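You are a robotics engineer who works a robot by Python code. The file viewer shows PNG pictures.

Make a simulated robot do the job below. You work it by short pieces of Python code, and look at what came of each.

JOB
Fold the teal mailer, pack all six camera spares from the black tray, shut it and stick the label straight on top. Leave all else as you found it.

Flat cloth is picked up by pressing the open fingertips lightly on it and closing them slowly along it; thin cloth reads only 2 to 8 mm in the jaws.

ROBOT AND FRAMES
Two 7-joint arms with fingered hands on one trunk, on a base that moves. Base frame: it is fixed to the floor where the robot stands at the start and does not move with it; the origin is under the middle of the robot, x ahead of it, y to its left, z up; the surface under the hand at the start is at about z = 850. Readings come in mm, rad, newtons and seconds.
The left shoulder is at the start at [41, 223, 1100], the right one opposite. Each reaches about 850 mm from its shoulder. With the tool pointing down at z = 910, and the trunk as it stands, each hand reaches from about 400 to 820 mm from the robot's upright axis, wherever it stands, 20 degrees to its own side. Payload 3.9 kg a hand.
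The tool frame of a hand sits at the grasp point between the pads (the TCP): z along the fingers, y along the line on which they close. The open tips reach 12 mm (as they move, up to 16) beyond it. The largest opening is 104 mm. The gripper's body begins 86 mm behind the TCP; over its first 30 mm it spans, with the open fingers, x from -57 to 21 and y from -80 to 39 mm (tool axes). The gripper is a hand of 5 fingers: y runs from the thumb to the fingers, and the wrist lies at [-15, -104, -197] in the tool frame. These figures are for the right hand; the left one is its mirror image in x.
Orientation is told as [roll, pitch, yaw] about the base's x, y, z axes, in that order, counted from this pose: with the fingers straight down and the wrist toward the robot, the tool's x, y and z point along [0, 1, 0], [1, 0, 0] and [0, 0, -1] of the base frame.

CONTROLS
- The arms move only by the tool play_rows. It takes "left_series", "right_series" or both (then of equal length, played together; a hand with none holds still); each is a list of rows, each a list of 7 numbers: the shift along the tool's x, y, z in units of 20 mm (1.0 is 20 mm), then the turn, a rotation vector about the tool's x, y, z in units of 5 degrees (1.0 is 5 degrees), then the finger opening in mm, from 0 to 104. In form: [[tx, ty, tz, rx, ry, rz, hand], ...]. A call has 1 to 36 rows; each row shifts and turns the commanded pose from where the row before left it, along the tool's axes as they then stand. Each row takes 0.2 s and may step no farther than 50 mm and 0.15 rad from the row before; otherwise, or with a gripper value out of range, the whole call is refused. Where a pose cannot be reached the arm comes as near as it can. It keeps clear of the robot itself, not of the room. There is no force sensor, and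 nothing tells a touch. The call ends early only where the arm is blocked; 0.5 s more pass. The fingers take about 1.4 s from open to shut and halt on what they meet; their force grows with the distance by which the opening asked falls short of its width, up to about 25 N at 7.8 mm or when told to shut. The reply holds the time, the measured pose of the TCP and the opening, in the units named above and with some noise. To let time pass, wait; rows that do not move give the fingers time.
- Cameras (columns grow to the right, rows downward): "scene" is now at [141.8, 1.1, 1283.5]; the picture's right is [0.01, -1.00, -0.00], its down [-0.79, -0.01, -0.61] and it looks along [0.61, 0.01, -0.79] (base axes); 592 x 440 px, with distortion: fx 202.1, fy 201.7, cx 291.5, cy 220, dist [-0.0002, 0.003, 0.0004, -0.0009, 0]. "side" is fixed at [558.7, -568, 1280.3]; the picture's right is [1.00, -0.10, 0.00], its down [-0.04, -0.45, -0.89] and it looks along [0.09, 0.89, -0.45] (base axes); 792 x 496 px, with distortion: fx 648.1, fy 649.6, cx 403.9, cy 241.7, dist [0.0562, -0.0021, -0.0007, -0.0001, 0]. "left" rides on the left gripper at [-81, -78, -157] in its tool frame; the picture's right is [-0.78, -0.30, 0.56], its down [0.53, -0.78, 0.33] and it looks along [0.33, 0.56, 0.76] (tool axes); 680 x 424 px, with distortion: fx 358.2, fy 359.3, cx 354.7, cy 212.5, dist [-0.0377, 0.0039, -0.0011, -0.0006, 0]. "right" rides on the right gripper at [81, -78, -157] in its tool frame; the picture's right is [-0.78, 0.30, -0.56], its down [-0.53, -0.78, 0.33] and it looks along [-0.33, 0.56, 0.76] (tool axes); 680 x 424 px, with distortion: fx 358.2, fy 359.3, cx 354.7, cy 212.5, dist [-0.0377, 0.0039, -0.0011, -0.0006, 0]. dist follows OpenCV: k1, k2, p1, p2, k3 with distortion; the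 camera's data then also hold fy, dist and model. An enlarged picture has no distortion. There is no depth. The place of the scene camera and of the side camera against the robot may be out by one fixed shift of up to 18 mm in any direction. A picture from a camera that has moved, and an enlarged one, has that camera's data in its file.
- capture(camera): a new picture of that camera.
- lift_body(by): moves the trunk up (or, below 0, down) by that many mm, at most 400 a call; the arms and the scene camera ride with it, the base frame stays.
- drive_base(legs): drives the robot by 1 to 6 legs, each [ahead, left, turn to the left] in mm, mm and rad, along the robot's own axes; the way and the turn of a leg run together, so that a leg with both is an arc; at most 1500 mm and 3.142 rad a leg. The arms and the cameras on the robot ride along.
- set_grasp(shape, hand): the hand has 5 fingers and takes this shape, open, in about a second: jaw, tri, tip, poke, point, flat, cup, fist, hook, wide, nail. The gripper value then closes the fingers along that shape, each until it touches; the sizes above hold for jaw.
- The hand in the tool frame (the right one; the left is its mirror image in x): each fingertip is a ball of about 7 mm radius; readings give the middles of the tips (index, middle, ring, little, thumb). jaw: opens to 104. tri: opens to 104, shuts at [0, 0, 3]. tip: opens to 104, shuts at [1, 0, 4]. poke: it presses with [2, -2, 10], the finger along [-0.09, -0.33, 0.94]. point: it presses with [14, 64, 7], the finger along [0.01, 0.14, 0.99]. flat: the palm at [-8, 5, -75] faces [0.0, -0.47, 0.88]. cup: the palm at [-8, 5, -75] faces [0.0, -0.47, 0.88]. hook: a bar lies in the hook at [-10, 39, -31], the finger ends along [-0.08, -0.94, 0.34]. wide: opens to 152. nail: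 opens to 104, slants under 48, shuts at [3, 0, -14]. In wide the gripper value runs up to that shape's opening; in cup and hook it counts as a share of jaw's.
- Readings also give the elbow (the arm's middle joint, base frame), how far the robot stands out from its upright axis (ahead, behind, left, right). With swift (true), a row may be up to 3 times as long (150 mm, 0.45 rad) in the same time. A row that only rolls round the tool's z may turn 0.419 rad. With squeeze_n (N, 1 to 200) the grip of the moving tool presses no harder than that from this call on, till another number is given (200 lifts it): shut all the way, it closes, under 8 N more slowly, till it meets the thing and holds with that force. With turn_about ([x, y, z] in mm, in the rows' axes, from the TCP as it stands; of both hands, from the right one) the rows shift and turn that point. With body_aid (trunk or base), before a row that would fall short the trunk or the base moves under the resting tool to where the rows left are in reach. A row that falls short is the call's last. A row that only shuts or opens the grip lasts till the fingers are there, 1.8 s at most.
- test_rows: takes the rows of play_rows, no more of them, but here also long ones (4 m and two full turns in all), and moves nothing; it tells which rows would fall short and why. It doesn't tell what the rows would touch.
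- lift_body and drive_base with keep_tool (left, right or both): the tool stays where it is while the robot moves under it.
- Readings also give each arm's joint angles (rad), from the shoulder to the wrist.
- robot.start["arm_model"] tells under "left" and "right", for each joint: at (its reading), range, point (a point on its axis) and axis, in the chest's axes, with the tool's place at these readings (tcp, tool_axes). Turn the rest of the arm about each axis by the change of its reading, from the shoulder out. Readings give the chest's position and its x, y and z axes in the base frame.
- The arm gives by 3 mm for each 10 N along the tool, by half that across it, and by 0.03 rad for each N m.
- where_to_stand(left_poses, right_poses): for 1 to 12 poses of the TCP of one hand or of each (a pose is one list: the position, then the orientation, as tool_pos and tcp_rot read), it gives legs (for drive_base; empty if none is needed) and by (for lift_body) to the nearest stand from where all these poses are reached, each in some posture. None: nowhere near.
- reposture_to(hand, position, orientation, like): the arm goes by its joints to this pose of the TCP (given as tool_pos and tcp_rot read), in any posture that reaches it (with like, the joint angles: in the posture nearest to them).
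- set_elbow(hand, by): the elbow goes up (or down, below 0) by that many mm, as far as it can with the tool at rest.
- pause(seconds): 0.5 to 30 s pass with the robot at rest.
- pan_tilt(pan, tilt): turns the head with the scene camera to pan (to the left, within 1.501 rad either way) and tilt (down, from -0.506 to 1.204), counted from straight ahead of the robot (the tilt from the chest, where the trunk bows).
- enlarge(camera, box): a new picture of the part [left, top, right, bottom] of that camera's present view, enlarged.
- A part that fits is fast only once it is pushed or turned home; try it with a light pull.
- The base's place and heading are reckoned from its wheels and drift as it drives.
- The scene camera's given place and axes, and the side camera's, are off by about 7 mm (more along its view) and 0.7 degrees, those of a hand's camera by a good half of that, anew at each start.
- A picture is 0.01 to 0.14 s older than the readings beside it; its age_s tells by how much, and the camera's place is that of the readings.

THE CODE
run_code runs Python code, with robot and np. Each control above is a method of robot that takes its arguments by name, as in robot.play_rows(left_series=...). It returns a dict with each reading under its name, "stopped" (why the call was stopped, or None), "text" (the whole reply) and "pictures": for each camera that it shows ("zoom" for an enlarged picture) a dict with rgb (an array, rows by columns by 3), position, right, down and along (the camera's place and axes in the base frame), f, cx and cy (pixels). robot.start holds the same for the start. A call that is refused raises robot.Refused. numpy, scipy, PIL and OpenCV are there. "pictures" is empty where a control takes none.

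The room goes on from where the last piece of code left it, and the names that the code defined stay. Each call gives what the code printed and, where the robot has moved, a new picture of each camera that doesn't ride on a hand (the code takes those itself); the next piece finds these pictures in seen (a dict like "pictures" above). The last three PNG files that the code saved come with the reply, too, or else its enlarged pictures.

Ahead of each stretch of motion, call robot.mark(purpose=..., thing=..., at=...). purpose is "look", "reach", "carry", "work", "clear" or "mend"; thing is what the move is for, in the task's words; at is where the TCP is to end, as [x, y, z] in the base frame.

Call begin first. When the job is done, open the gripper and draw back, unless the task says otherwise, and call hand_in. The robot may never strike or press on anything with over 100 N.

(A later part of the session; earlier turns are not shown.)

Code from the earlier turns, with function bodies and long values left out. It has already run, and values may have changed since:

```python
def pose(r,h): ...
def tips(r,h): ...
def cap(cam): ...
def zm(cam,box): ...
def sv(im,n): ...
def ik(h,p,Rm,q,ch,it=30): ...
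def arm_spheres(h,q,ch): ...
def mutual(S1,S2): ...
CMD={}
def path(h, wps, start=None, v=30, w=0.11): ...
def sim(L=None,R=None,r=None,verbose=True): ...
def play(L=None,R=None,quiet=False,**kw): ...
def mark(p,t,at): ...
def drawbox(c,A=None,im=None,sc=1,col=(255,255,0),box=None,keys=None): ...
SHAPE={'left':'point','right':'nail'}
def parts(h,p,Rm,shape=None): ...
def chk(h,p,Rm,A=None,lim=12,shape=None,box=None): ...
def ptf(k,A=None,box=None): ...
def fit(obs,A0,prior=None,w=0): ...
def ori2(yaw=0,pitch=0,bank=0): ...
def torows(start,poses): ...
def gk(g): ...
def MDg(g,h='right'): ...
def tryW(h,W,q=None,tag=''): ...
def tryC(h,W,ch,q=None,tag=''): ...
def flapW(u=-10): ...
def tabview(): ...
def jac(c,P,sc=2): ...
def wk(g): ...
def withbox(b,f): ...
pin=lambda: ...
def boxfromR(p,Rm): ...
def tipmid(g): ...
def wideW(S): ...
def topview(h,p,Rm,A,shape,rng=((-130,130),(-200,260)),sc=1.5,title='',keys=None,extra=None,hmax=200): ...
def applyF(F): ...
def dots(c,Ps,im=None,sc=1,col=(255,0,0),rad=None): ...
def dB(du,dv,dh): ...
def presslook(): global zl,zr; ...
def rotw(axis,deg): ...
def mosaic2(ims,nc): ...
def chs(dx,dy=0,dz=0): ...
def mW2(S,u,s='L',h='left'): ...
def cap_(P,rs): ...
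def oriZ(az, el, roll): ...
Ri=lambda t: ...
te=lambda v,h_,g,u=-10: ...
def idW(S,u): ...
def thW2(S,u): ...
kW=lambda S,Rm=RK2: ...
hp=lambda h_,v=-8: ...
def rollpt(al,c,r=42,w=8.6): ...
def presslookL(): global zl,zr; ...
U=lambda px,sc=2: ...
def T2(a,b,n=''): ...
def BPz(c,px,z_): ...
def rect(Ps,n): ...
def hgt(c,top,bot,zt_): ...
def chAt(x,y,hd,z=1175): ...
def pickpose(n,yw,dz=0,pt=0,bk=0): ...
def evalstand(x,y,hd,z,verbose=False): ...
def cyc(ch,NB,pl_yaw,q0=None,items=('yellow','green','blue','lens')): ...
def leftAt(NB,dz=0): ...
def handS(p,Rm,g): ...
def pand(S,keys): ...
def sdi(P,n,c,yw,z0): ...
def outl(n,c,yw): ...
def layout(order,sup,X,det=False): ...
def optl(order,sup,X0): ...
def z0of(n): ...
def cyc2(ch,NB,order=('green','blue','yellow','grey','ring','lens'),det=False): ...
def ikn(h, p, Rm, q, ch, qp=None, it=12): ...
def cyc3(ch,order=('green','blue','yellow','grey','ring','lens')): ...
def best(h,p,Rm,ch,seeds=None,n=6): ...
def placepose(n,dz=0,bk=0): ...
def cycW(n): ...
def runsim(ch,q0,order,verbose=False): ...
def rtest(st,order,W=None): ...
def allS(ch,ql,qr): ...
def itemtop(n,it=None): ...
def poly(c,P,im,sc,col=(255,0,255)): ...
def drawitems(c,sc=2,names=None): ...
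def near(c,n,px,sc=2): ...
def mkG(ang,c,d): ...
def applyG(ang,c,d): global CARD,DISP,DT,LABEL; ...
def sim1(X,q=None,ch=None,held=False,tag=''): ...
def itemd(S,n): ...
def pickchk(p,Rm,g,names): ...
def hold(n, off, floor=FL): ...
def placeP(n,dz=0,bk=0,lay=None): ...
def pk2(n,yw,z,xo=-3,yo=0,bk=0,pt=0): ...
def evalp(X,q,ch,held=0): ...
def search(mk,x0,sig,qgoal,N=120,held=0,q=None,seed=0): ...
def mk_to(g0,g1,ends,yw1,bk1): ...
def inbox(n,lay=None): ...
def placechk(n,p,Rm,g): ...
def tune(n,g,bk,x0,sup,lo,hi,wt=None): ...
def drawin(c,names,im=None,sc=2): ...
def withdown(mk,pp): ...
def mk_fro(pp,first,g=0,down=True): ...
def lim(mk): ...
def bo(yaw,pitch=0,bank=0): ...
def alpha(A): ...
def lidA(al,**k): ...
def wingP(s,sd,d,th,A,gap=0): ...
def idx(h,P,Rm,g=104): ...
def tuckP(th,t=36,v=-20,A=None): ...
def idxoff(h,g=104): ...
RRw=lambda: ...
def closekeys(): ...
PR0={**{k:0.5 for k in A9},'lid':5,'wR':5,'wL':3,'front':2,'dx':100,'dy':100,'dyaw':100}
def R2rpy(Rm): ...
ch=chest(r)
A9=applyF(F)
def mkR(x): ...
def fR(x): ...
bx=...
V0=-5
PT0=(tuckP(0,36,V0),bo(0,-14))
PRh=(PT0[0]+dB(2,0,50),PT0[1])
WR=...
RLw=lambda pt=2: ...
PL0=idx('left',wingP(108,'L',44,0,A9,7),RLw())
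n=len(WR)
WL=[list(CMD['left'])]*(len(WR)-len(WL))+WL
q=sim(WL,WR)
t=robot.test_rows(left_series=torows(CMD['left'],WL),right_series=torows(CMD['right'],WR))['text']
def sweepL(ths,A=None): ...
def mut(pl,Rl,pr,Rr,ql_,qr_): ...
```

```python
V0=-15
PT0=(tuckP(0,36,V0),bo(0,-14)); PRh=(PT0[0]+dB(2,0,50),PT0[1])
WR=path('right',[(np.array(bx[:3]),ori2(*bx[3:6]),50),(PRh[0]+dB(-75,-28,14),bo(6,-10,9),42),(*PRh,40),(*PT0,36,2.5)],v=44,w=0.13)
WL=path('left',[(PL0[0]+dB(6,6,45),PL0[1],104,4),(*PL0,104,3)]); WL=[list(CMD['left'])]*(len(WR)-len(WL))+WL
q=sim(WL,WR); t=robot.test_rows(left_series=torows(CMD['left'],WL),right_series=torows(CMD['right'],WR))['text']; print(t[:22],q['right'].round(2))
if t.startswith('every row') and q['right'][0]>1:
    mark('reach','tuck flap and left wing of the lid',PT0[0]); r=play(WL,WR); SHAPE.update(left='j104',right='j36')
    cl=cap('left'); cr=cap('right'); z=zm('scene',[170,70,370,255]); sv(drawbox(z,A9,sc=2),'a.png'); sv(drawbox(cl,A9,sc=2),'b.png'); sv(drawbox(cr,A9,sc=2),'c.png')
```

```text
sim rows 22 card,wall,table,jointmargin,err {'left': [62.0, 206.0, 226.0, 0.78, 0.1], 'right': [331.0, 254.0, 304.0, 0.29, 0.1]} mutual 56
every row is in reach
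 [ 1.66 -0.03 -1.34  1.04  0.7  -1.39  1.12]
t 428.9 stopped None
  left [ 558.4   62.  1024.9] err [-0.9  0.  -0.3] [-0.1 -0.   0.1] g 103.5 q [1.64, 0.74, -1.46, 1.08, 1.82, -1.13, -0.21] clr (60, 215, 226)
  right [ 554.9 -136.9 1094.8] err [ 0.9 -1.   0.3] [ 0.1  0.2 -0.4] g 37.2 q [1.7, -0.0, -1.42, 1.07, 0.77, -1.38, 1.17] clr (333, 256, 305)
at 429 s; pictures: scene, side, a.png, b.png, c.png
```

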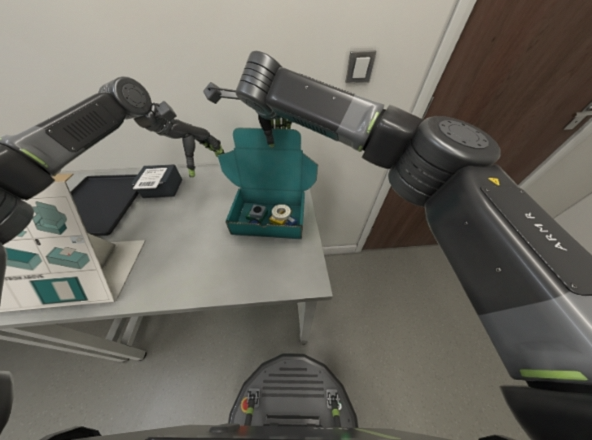

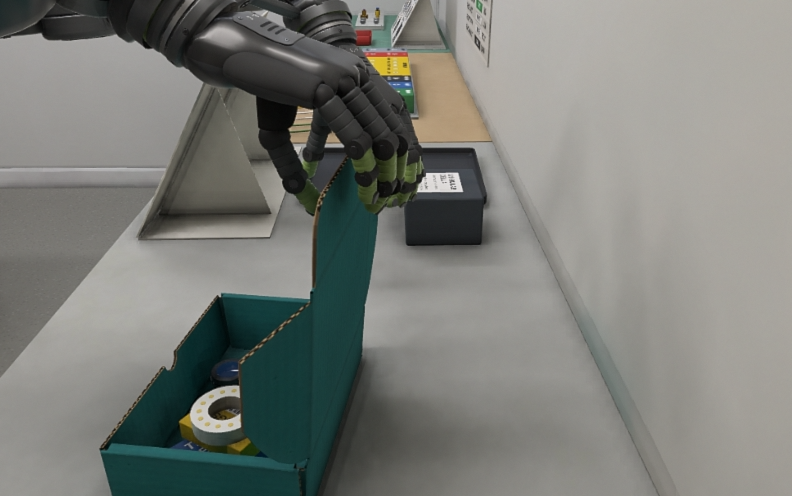

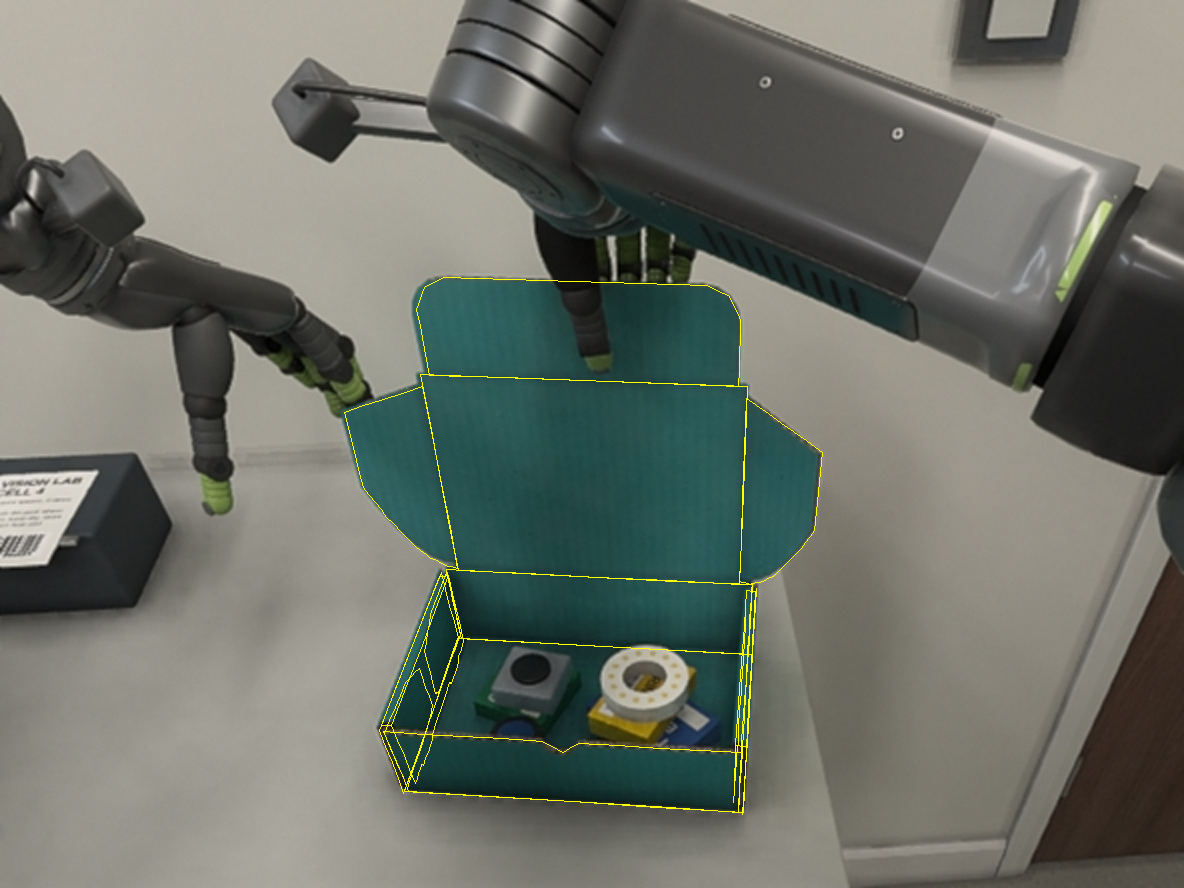

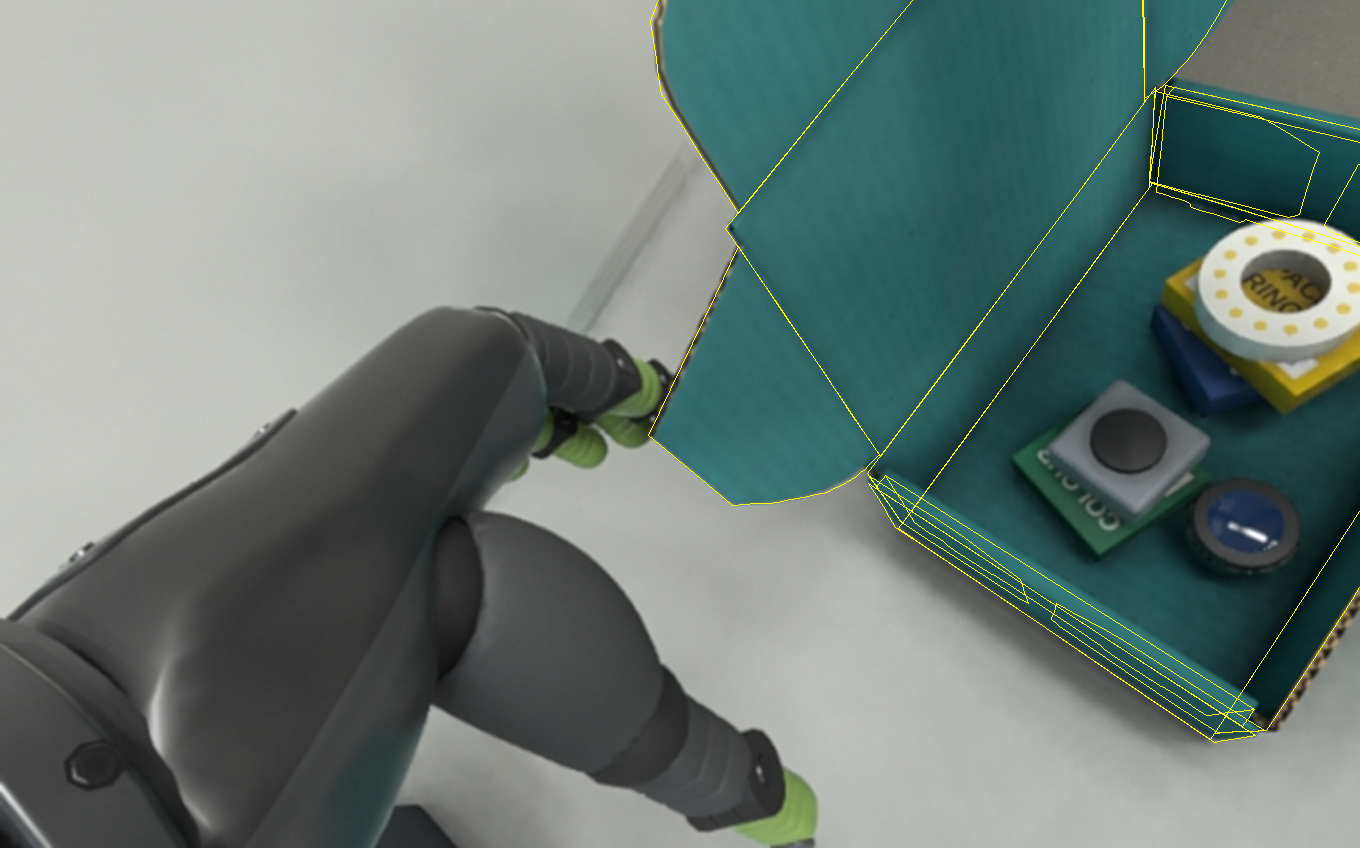

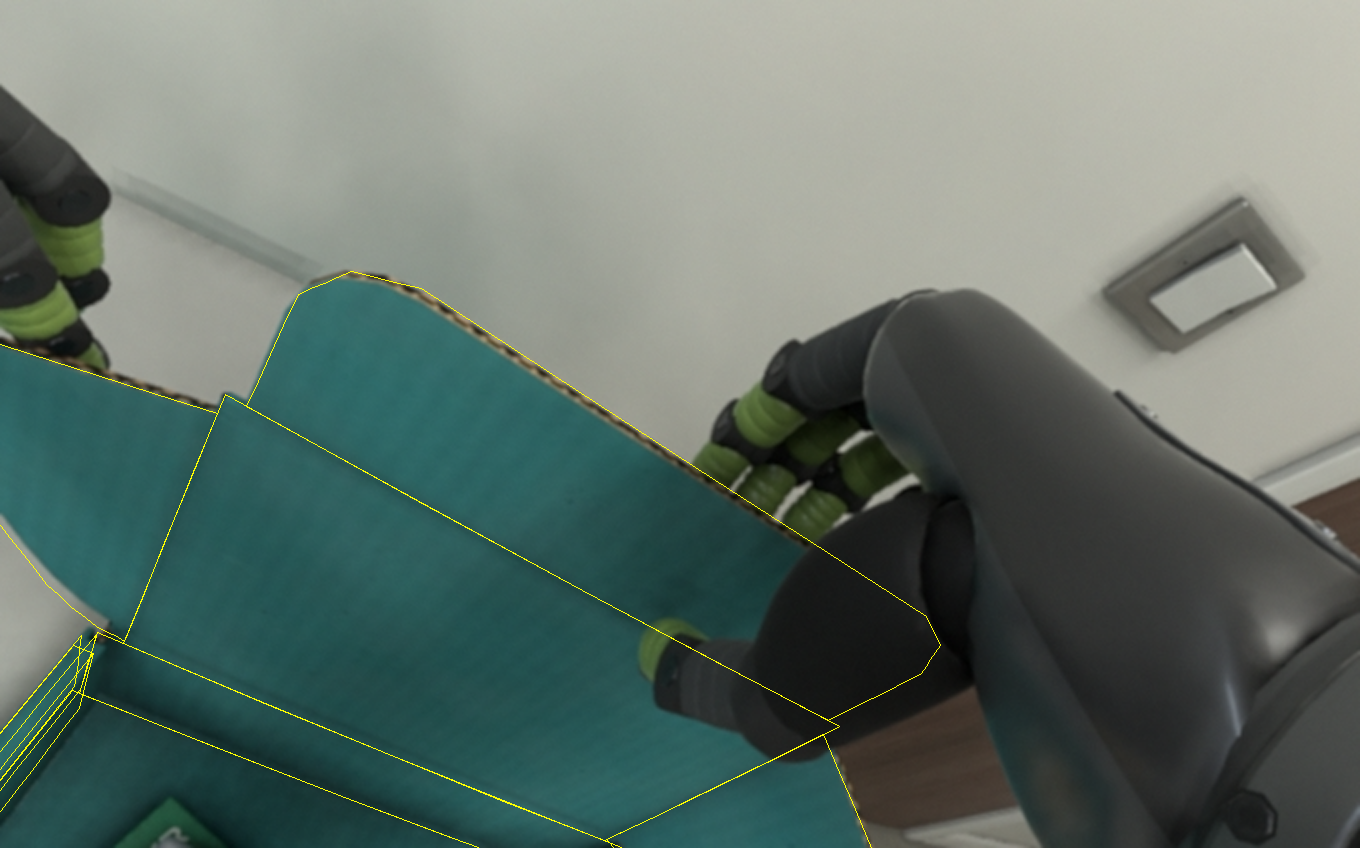

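```python
mark('work','left wing of the lid',sweepL([100])[0][0])
r=play(None,[[*PT0,0]],squeeze_n=12); print(r['right_fingertips'])
zc=zm('scene',[170,70,370,255])
WL=sweepL([0,10,22,36,50])
if r['right_grip_width']<8: r=play(WL,None)
def look(A,box=[170,70,370,255]):
    global z,cl,cr
    z=zm('scene',box); cl=cap('left'); cr=cap('right'); sv(drawbox(z,A,sc=2),'a.png'); sv(drawbox(cl,A,sc=2),'b.png'); sv(drawbox(cr,A,sc=2),'c.png')
look({**A9,'wL':50})
```

```text
t 430.8 stopped None
  left [ 558.5   62.2 1025. ] err [-0.8  0.2 -0.2] [-0.1 -0.   0.1] g 103.5 q [1.64, 0.74, -1.46, 1.08, 1.82, -1.13, -0.21] clr (60, 215, 226)
  right [ 554.8 -136.4 1094.7] err [ 0.8 -0.5  0.2] [-0.   0.4 -0. ] g 1.8 q [1.7, -0.0, -1.42, 1.07, 0.78, -1.37, 1.16] clr (333, 257, 305)
[[6.0, 2.8, 2.3], [-11.1, 3.5, 4.2], [-27.7, 4.0, 1.2], [-43.3, 6.4, -11.5], [-0.7, -11.1, 2.0]]
t 432.5 stopped None
  left [ 517.3   60.3 1021.6] err [1.2 0.6 0.2] [-0.2  0.2  0.5] g 101.3 q [1.64, 0.9, -1.49, 1.4, 1.78, -1.01, -0.04] clr (61, 261, 224)
  right [ 554.1 -136.8 1095.2] err [ 0.1 -0.9  0.7] [0.  0.4 0.3] g 0.7 q [1.7, -0.0, -1.42, 1.08, 0.78, -1.37, 1.16] clr (333, 257, 306)
at 433 s; pictures: scene, side, a.png, b.png, c.png
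```

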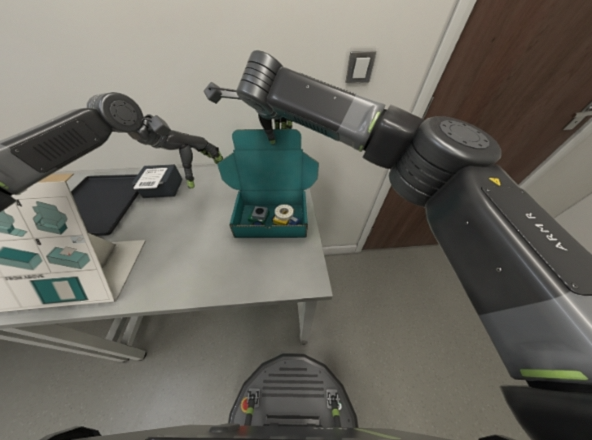

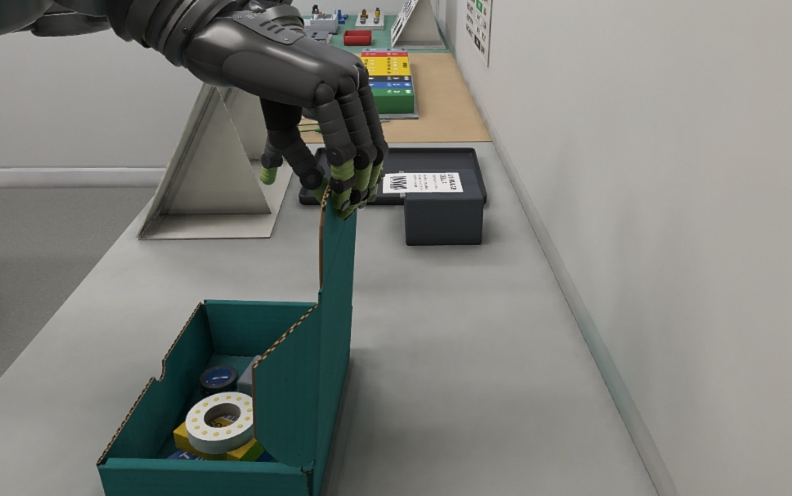

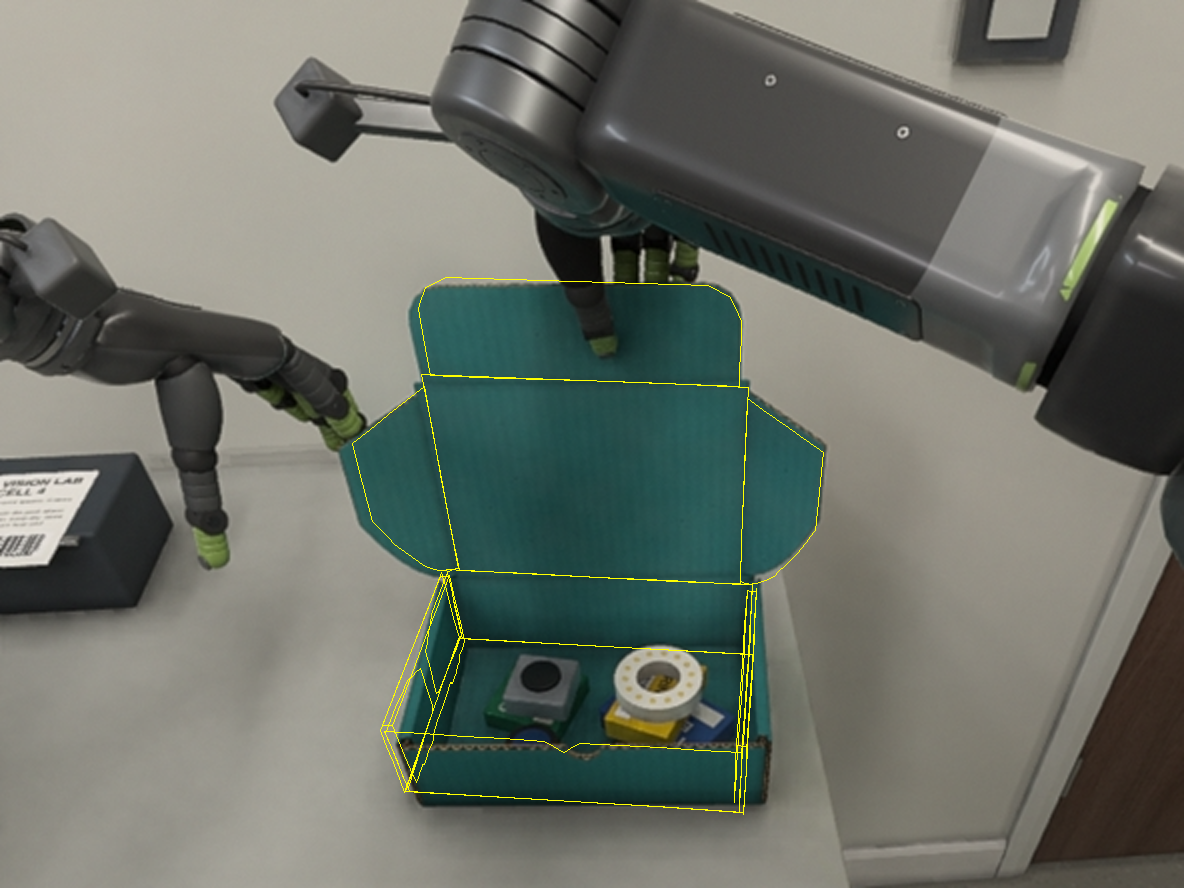

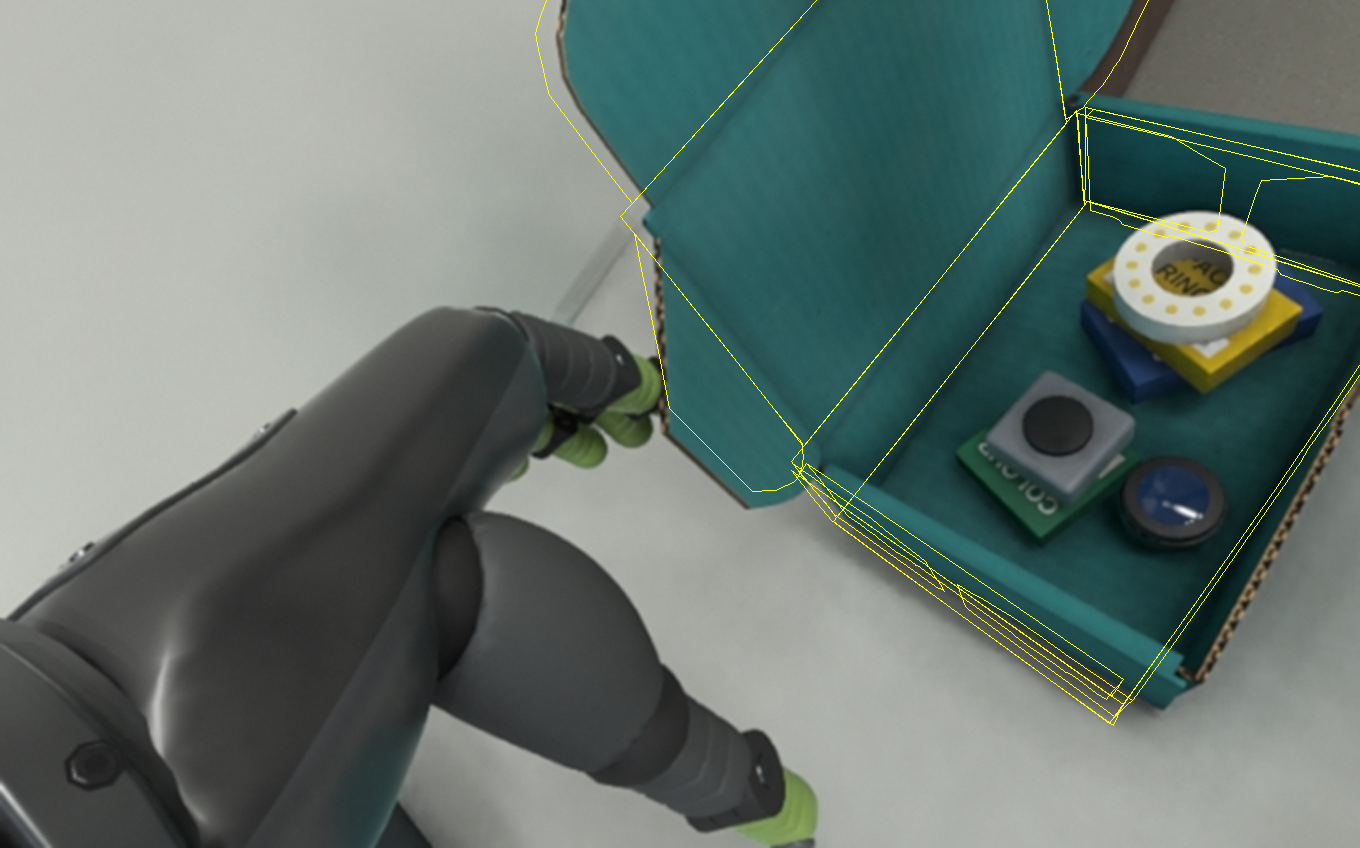

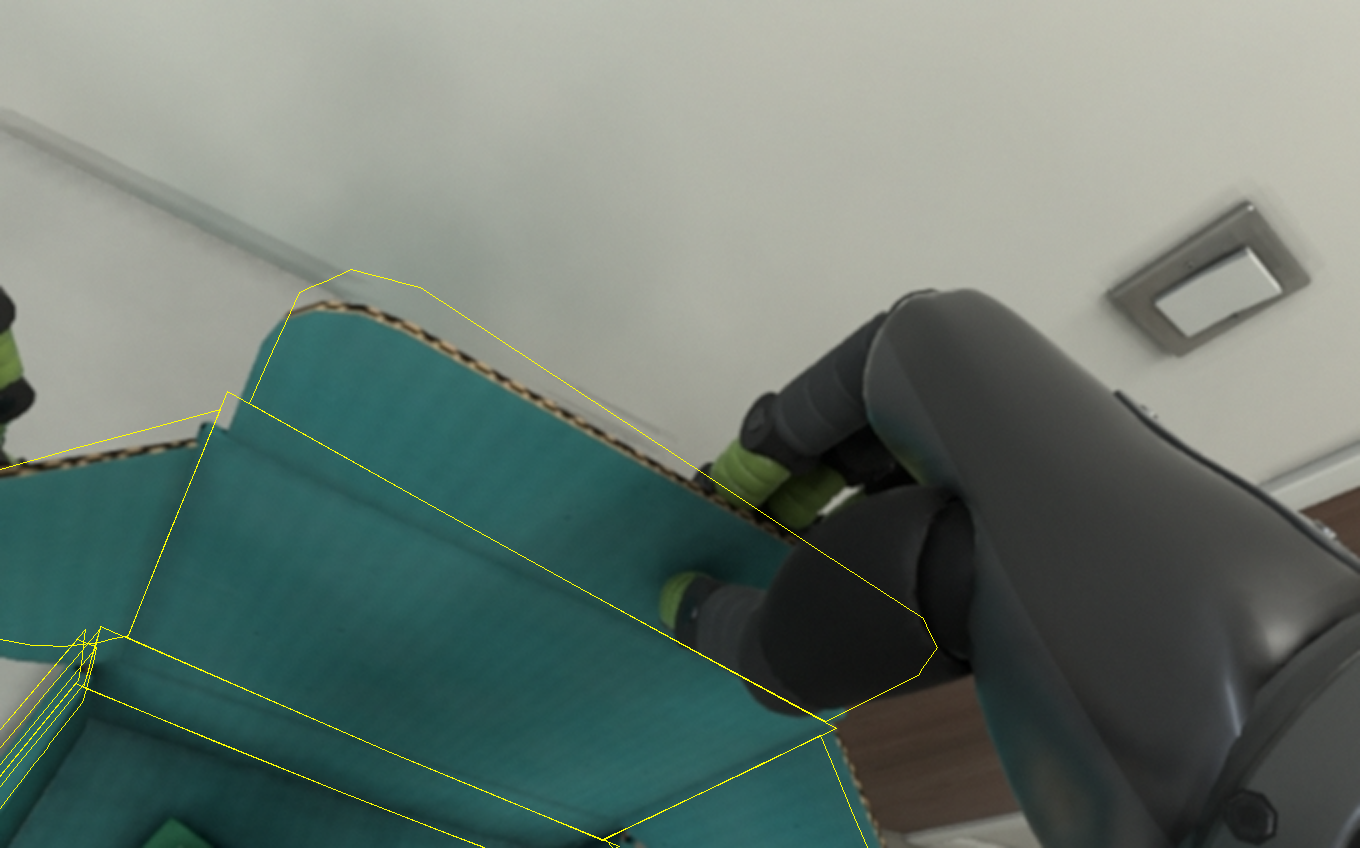

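```python
PR1={**PR0,'wL':30,'tuck':10,'lid':10,'tx':3,'ty':3,'dz':2}
F=fit([(cl,2,[('lid',282.5,101.3,647,220),('wL',256,156.5,664,432),('wL',202,156.5,750,505),('oL',-75,177.7,1182,685),('front',-138.5,110.3,1196,683),('base',73.5,-105,1077,201),('back',138.5,-108,1075,100),('base',-75,113.3,1163,707)]),
       (z,2,[('lid',282.5,101.3,415,382),('lid',282.5,-101.3,748,381),('wL',256,156.5,340,452),('wL',202,156.5,359,524),('wR',256,-156.5,826,444),('base',-73.5,-113.3,767,802),('base',-73.5,113.3,420,803),('front',-128,0,585,756)]),
       (cr,2,[('lid',282.5,101.3,204,425),('tuck',341,81,330,305)])],{**A9,'wL':40,'dx':0,'dy':-8,'dyaw':5,'tx':0,'ty':0,'dz':0},prior=PR1)
sv(drawbox(z,F,sc=2),'a.png'); sv(drawbox(cl,F,sc=2),'b.png')
def inpanel(k,P,A): 
    Rm,t=ptf(k,A); return (np.atleast_2d(P)-t)@Rm
print('L idx in wing',inpanel('wL',tips(r,'left')[0],F).round(1)-[138.5,101.3,0]); print('R tips in tuck',inpanel('tuck',tips(r,'right'),F).round(1)-[282.5,0,0])
```

```text
{'back': 86.6, 'lid': -1.7, 'front': 86.4, 'oR': 90.0, 'sR': 84.0, 'iR': 96.0, 'eBR': 90.0, 'eFR': 90.0, 'eFL': 90.0, 'eBL': 90.0, 'oL': 90.1, 'sL': 84.0, 'iL': 96.0, 'wR': 33.9, 'wL': 34.0, 'tuck': 3.3, 'dx': -5.5, 'dy': -8.8, 'dyaw': 3.9, 'tx': -0.7, 'ty': 0.4, 'dz': 3.1} rms 1.49 max 6.4
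L idx in wing [[104.7  35.9 -13.1]]
R tips in tuck [[ 31.6  -9.4 -10.6]
 [ 30.5 -27.1 -11.6]
 [ 33.3 -43.7 -10.2]
 [ 46.7 -58.9  -9.7]
 [ 27.4 -15.8   2.6]]
at 433 s; pictures: a.png, b.png
```

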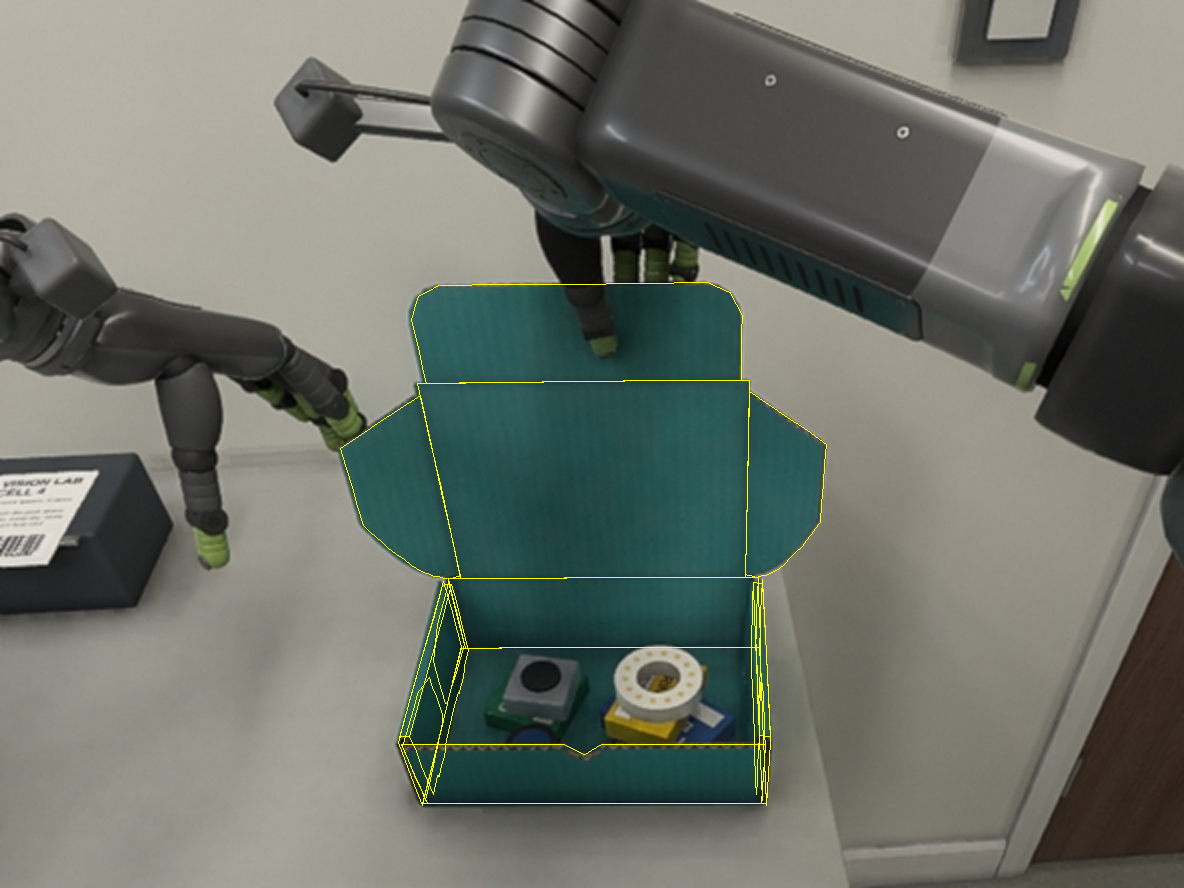

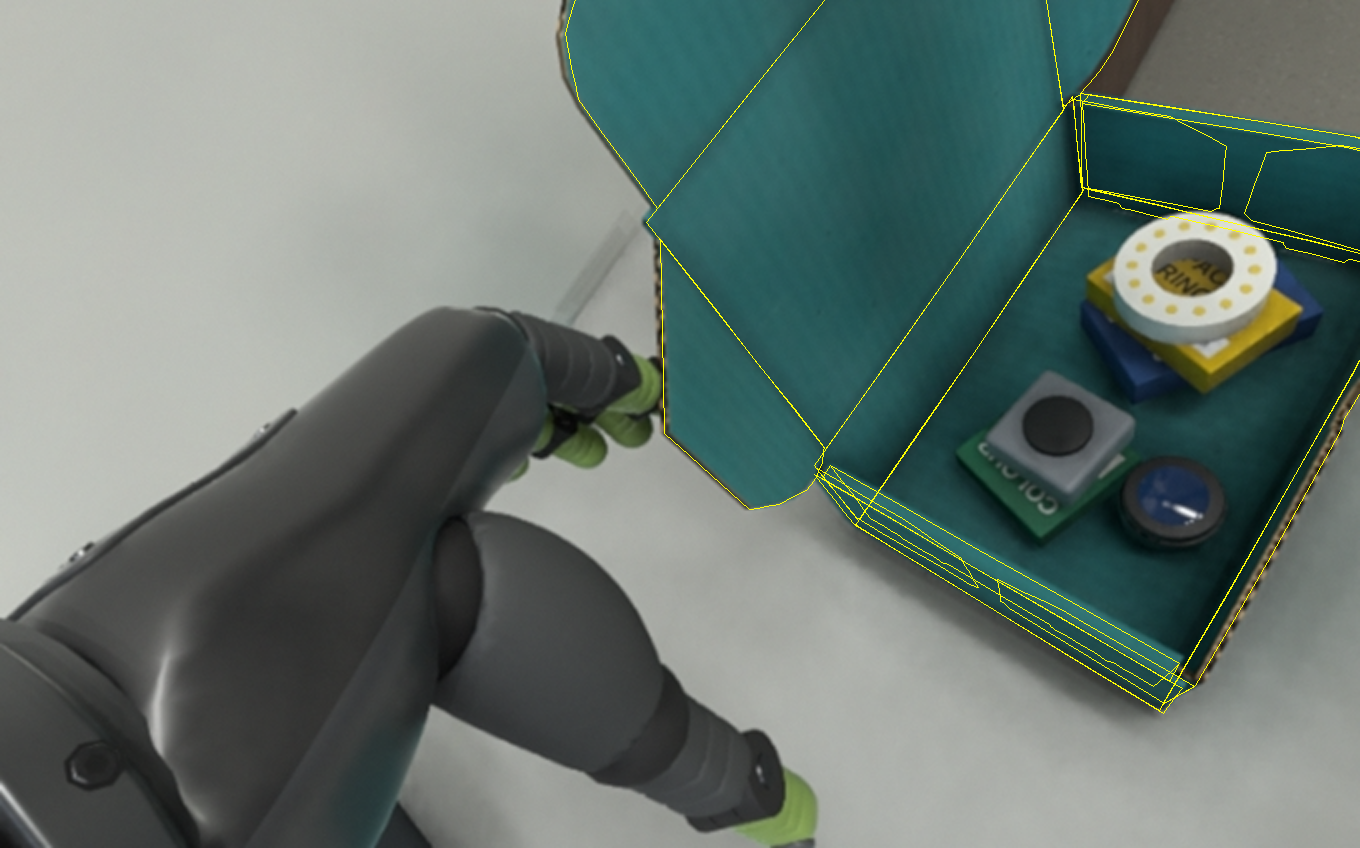

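```python
A9=applyF(F); A9['back']=86.3
pR,RR_,_=CMD['right']
WRr=path('right',[(pR+[0,0,-4.2],RR_,0,2)])
WL=[list(CMD['left'])]+[[w[0],w[1],104] for w in sweepL([48,62,76,89,100])]
print([w[0].round(0) for w in WL]); sim(WL,WRr)
r=play(WL,WRr); look({**A9,'wL':100}); print(r['right_fingertips'])
```

```text
[array([ 516.,   60., 1021.]), array([ 499.,   55., 1021.]), array([ 492.,   49., 1020.]), array([ 486.,   41., 1019.]), array([ 482.,   34., 1018.]), array([ 481.,   27., 1017.])]
sim rows 6 card,wall,table,jointmargin,err {'left': [59.0, 259.0, 218.0, 0.9, 0.0], 'right': [330.0, 256.0, 300.0, 0.39, 0.0]} mutual 60
t 434.5 stopped None
  left [ 480.4   26.8 1017.1] err [-0.6  0.1  0.5] [-0.2  0.   0.2] g 101.0 q [1.65, 0.94, -1.52, 1.62, 1.61, -0.95, 0.26] clr (80, 297, 218)
  right [ 554.1 -137.1 1092.1] err [ 0.1 -1.2  1.8] [-0.   0.2  0.3] g 0.7 q [1.7, -0.0, -1.42, 1.07, 0.77, -1.37, 1.16] clr (334, 256, 305)
[[6.5, 1.7, 2.8], [-11.1, 3.5, 4.2], [-27.7, 4.0, 1.2], [-43.0, 9.1, -11.7], [0.1, -11.6, 4.1]]
at 435 s; pictures: scene, side, a.png, b.png, c.png
```

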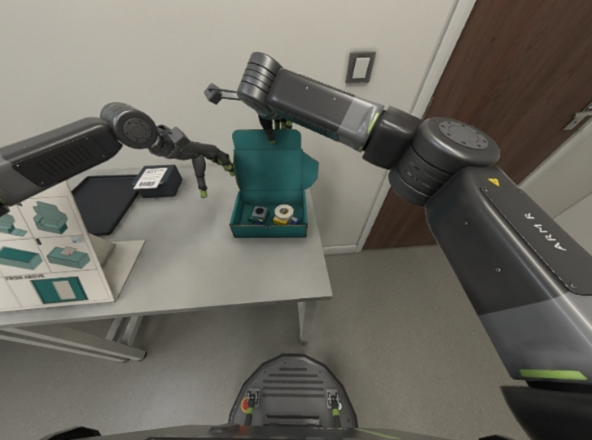

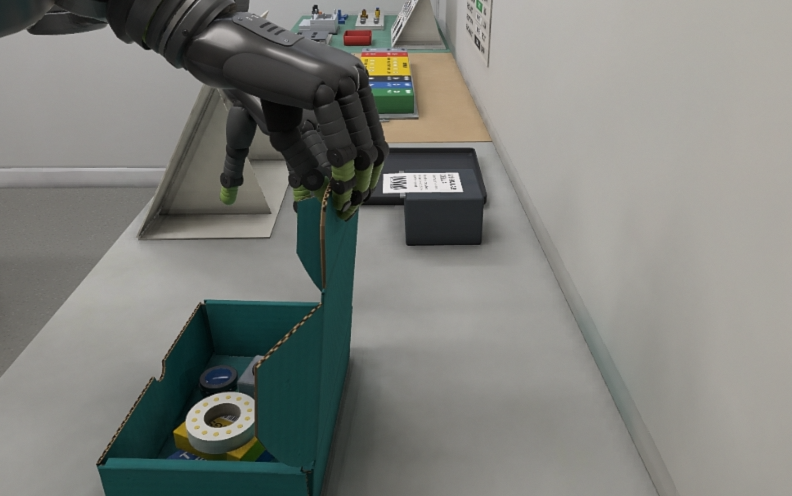

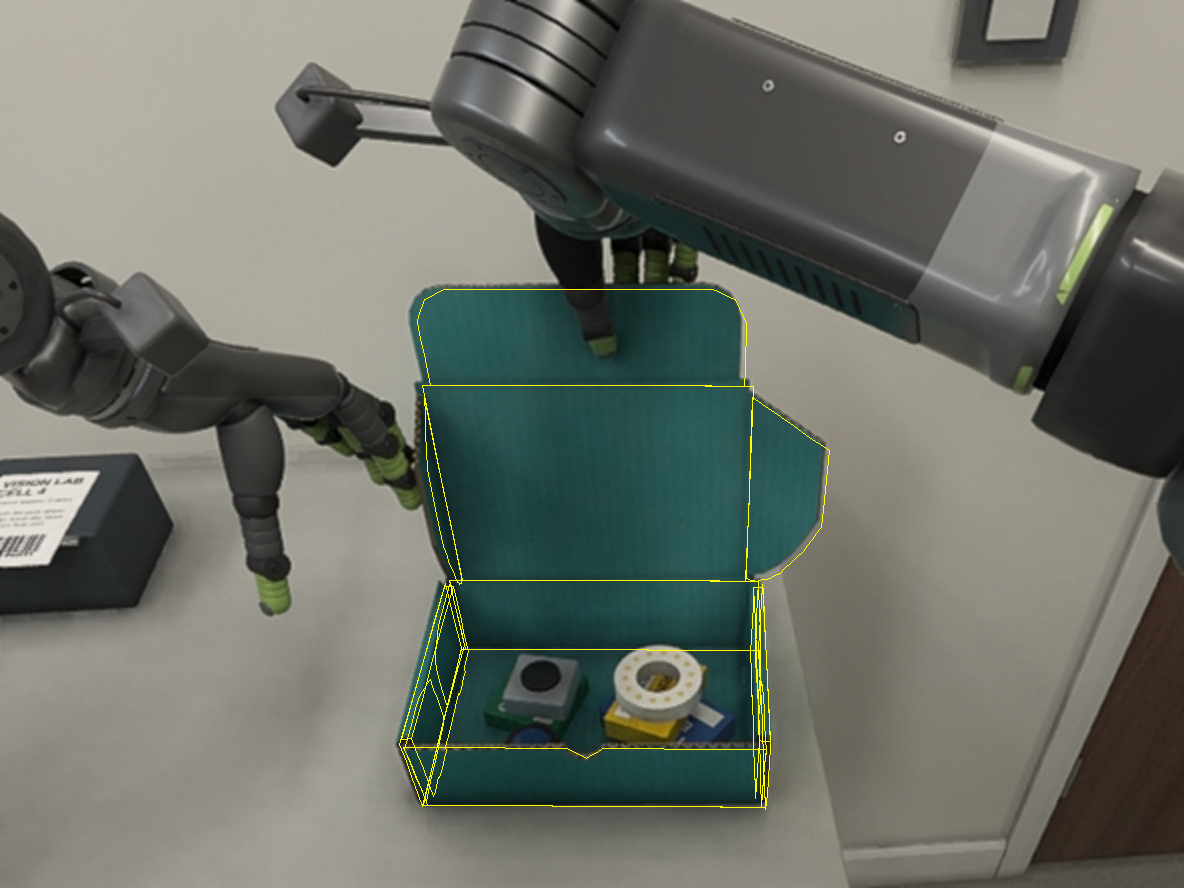

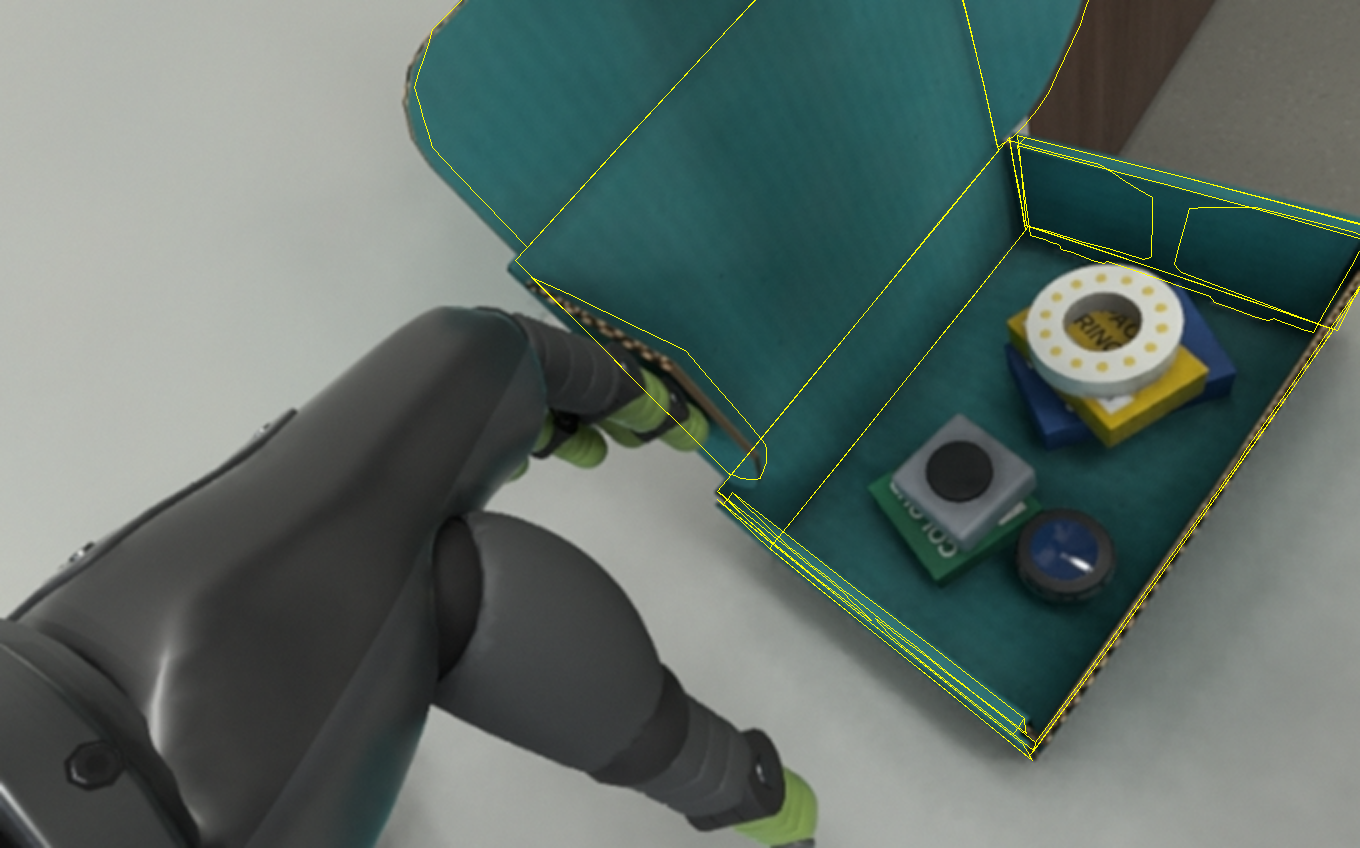

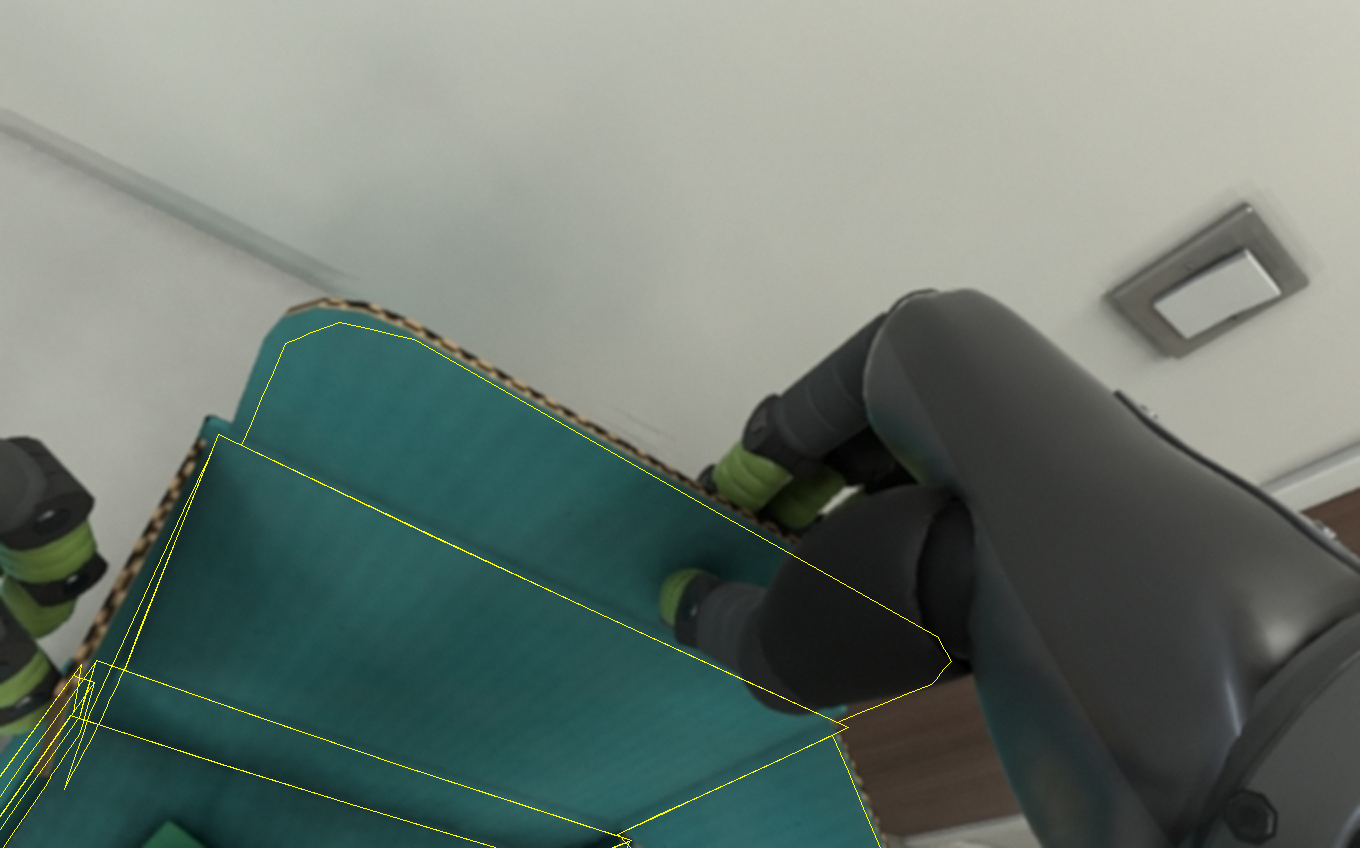

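```python
F=fit([(cl,2,[('lid',282.5,101.3,511,268),('wL',256,156.5,668,368),('wL',202,156.5,757,452),('front',-138.5,110.3,1040,748),('base',73.5,-105,1030,240),('back',138.5,-108,1015,137),('base',-75,113.3,1034,759)]),
       (z,2,[('lid',282.5,101.3,416,382),('lid',282.5,-101.3,748,380),('wR',256,-156.5,826,444),('base',-73.5,-113.3,767,803),('base',-73.5,113.3,420,803),('front',-128,0,585,756)]),
       (cr,2,[('lid',282.5,101.3,209,417),('tuck',341,81,330,303),('wL',256,156.5,76,668)])],{**A9,'wL':95,'dx':0,'dy':0,'dyaw':0,'tx':0},prior={**PR1,'tx':1})
print('L idx in wing',inpanel('wL',tips(r,'left')[0],F).round(1)-[138.5,101.3,0]); print('R tips in tuck',inpanel('tuck',tips(r,'right'),F).round(1)-[282.5,0,0], inpanel('tuck',pose(r,'right')[0],F).round(1)-[282.5,0,0])
sv(drawbox(z,F,sc=2),'a.png'); sv(drawbox(cr,F,sc=2),'b.png')
```

```text
{'back': 86.4, 'lid': -3.9, 'front': 86.1, 'oR': 90.0, 'sR': 84.0, 'iR': 96.0, 'eBR': 90.0, 'eFR': 90.0, 'eFL': 90.0, 'eBL': 90.0, 'oL': 90.1, 'sL': 84.0, 'iL': 96.0, 'wR': 33.0, 'wL': 98.0, 'tuck': 6.3, 'dx': -1.9, 'dy': -0.8, 'dyaw': -0.6, 'tx': -1.5} rms 2.22 max 7.4
L idx in wing [[96.5 47.1 -9.1]]
R tips in tuck [[ 31.3 -10.9  -8.2]
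 [ 30.  -28.5  -9.4]
 [ 32.6 -45.2  -8.3]
 [ 45.9 -60.9  -9.1]
 [ 26.5 -16.5   4.6]] [[ 33.4 -17.3  -5.5]]
at 435 s; pictures: a.png, b.png
```

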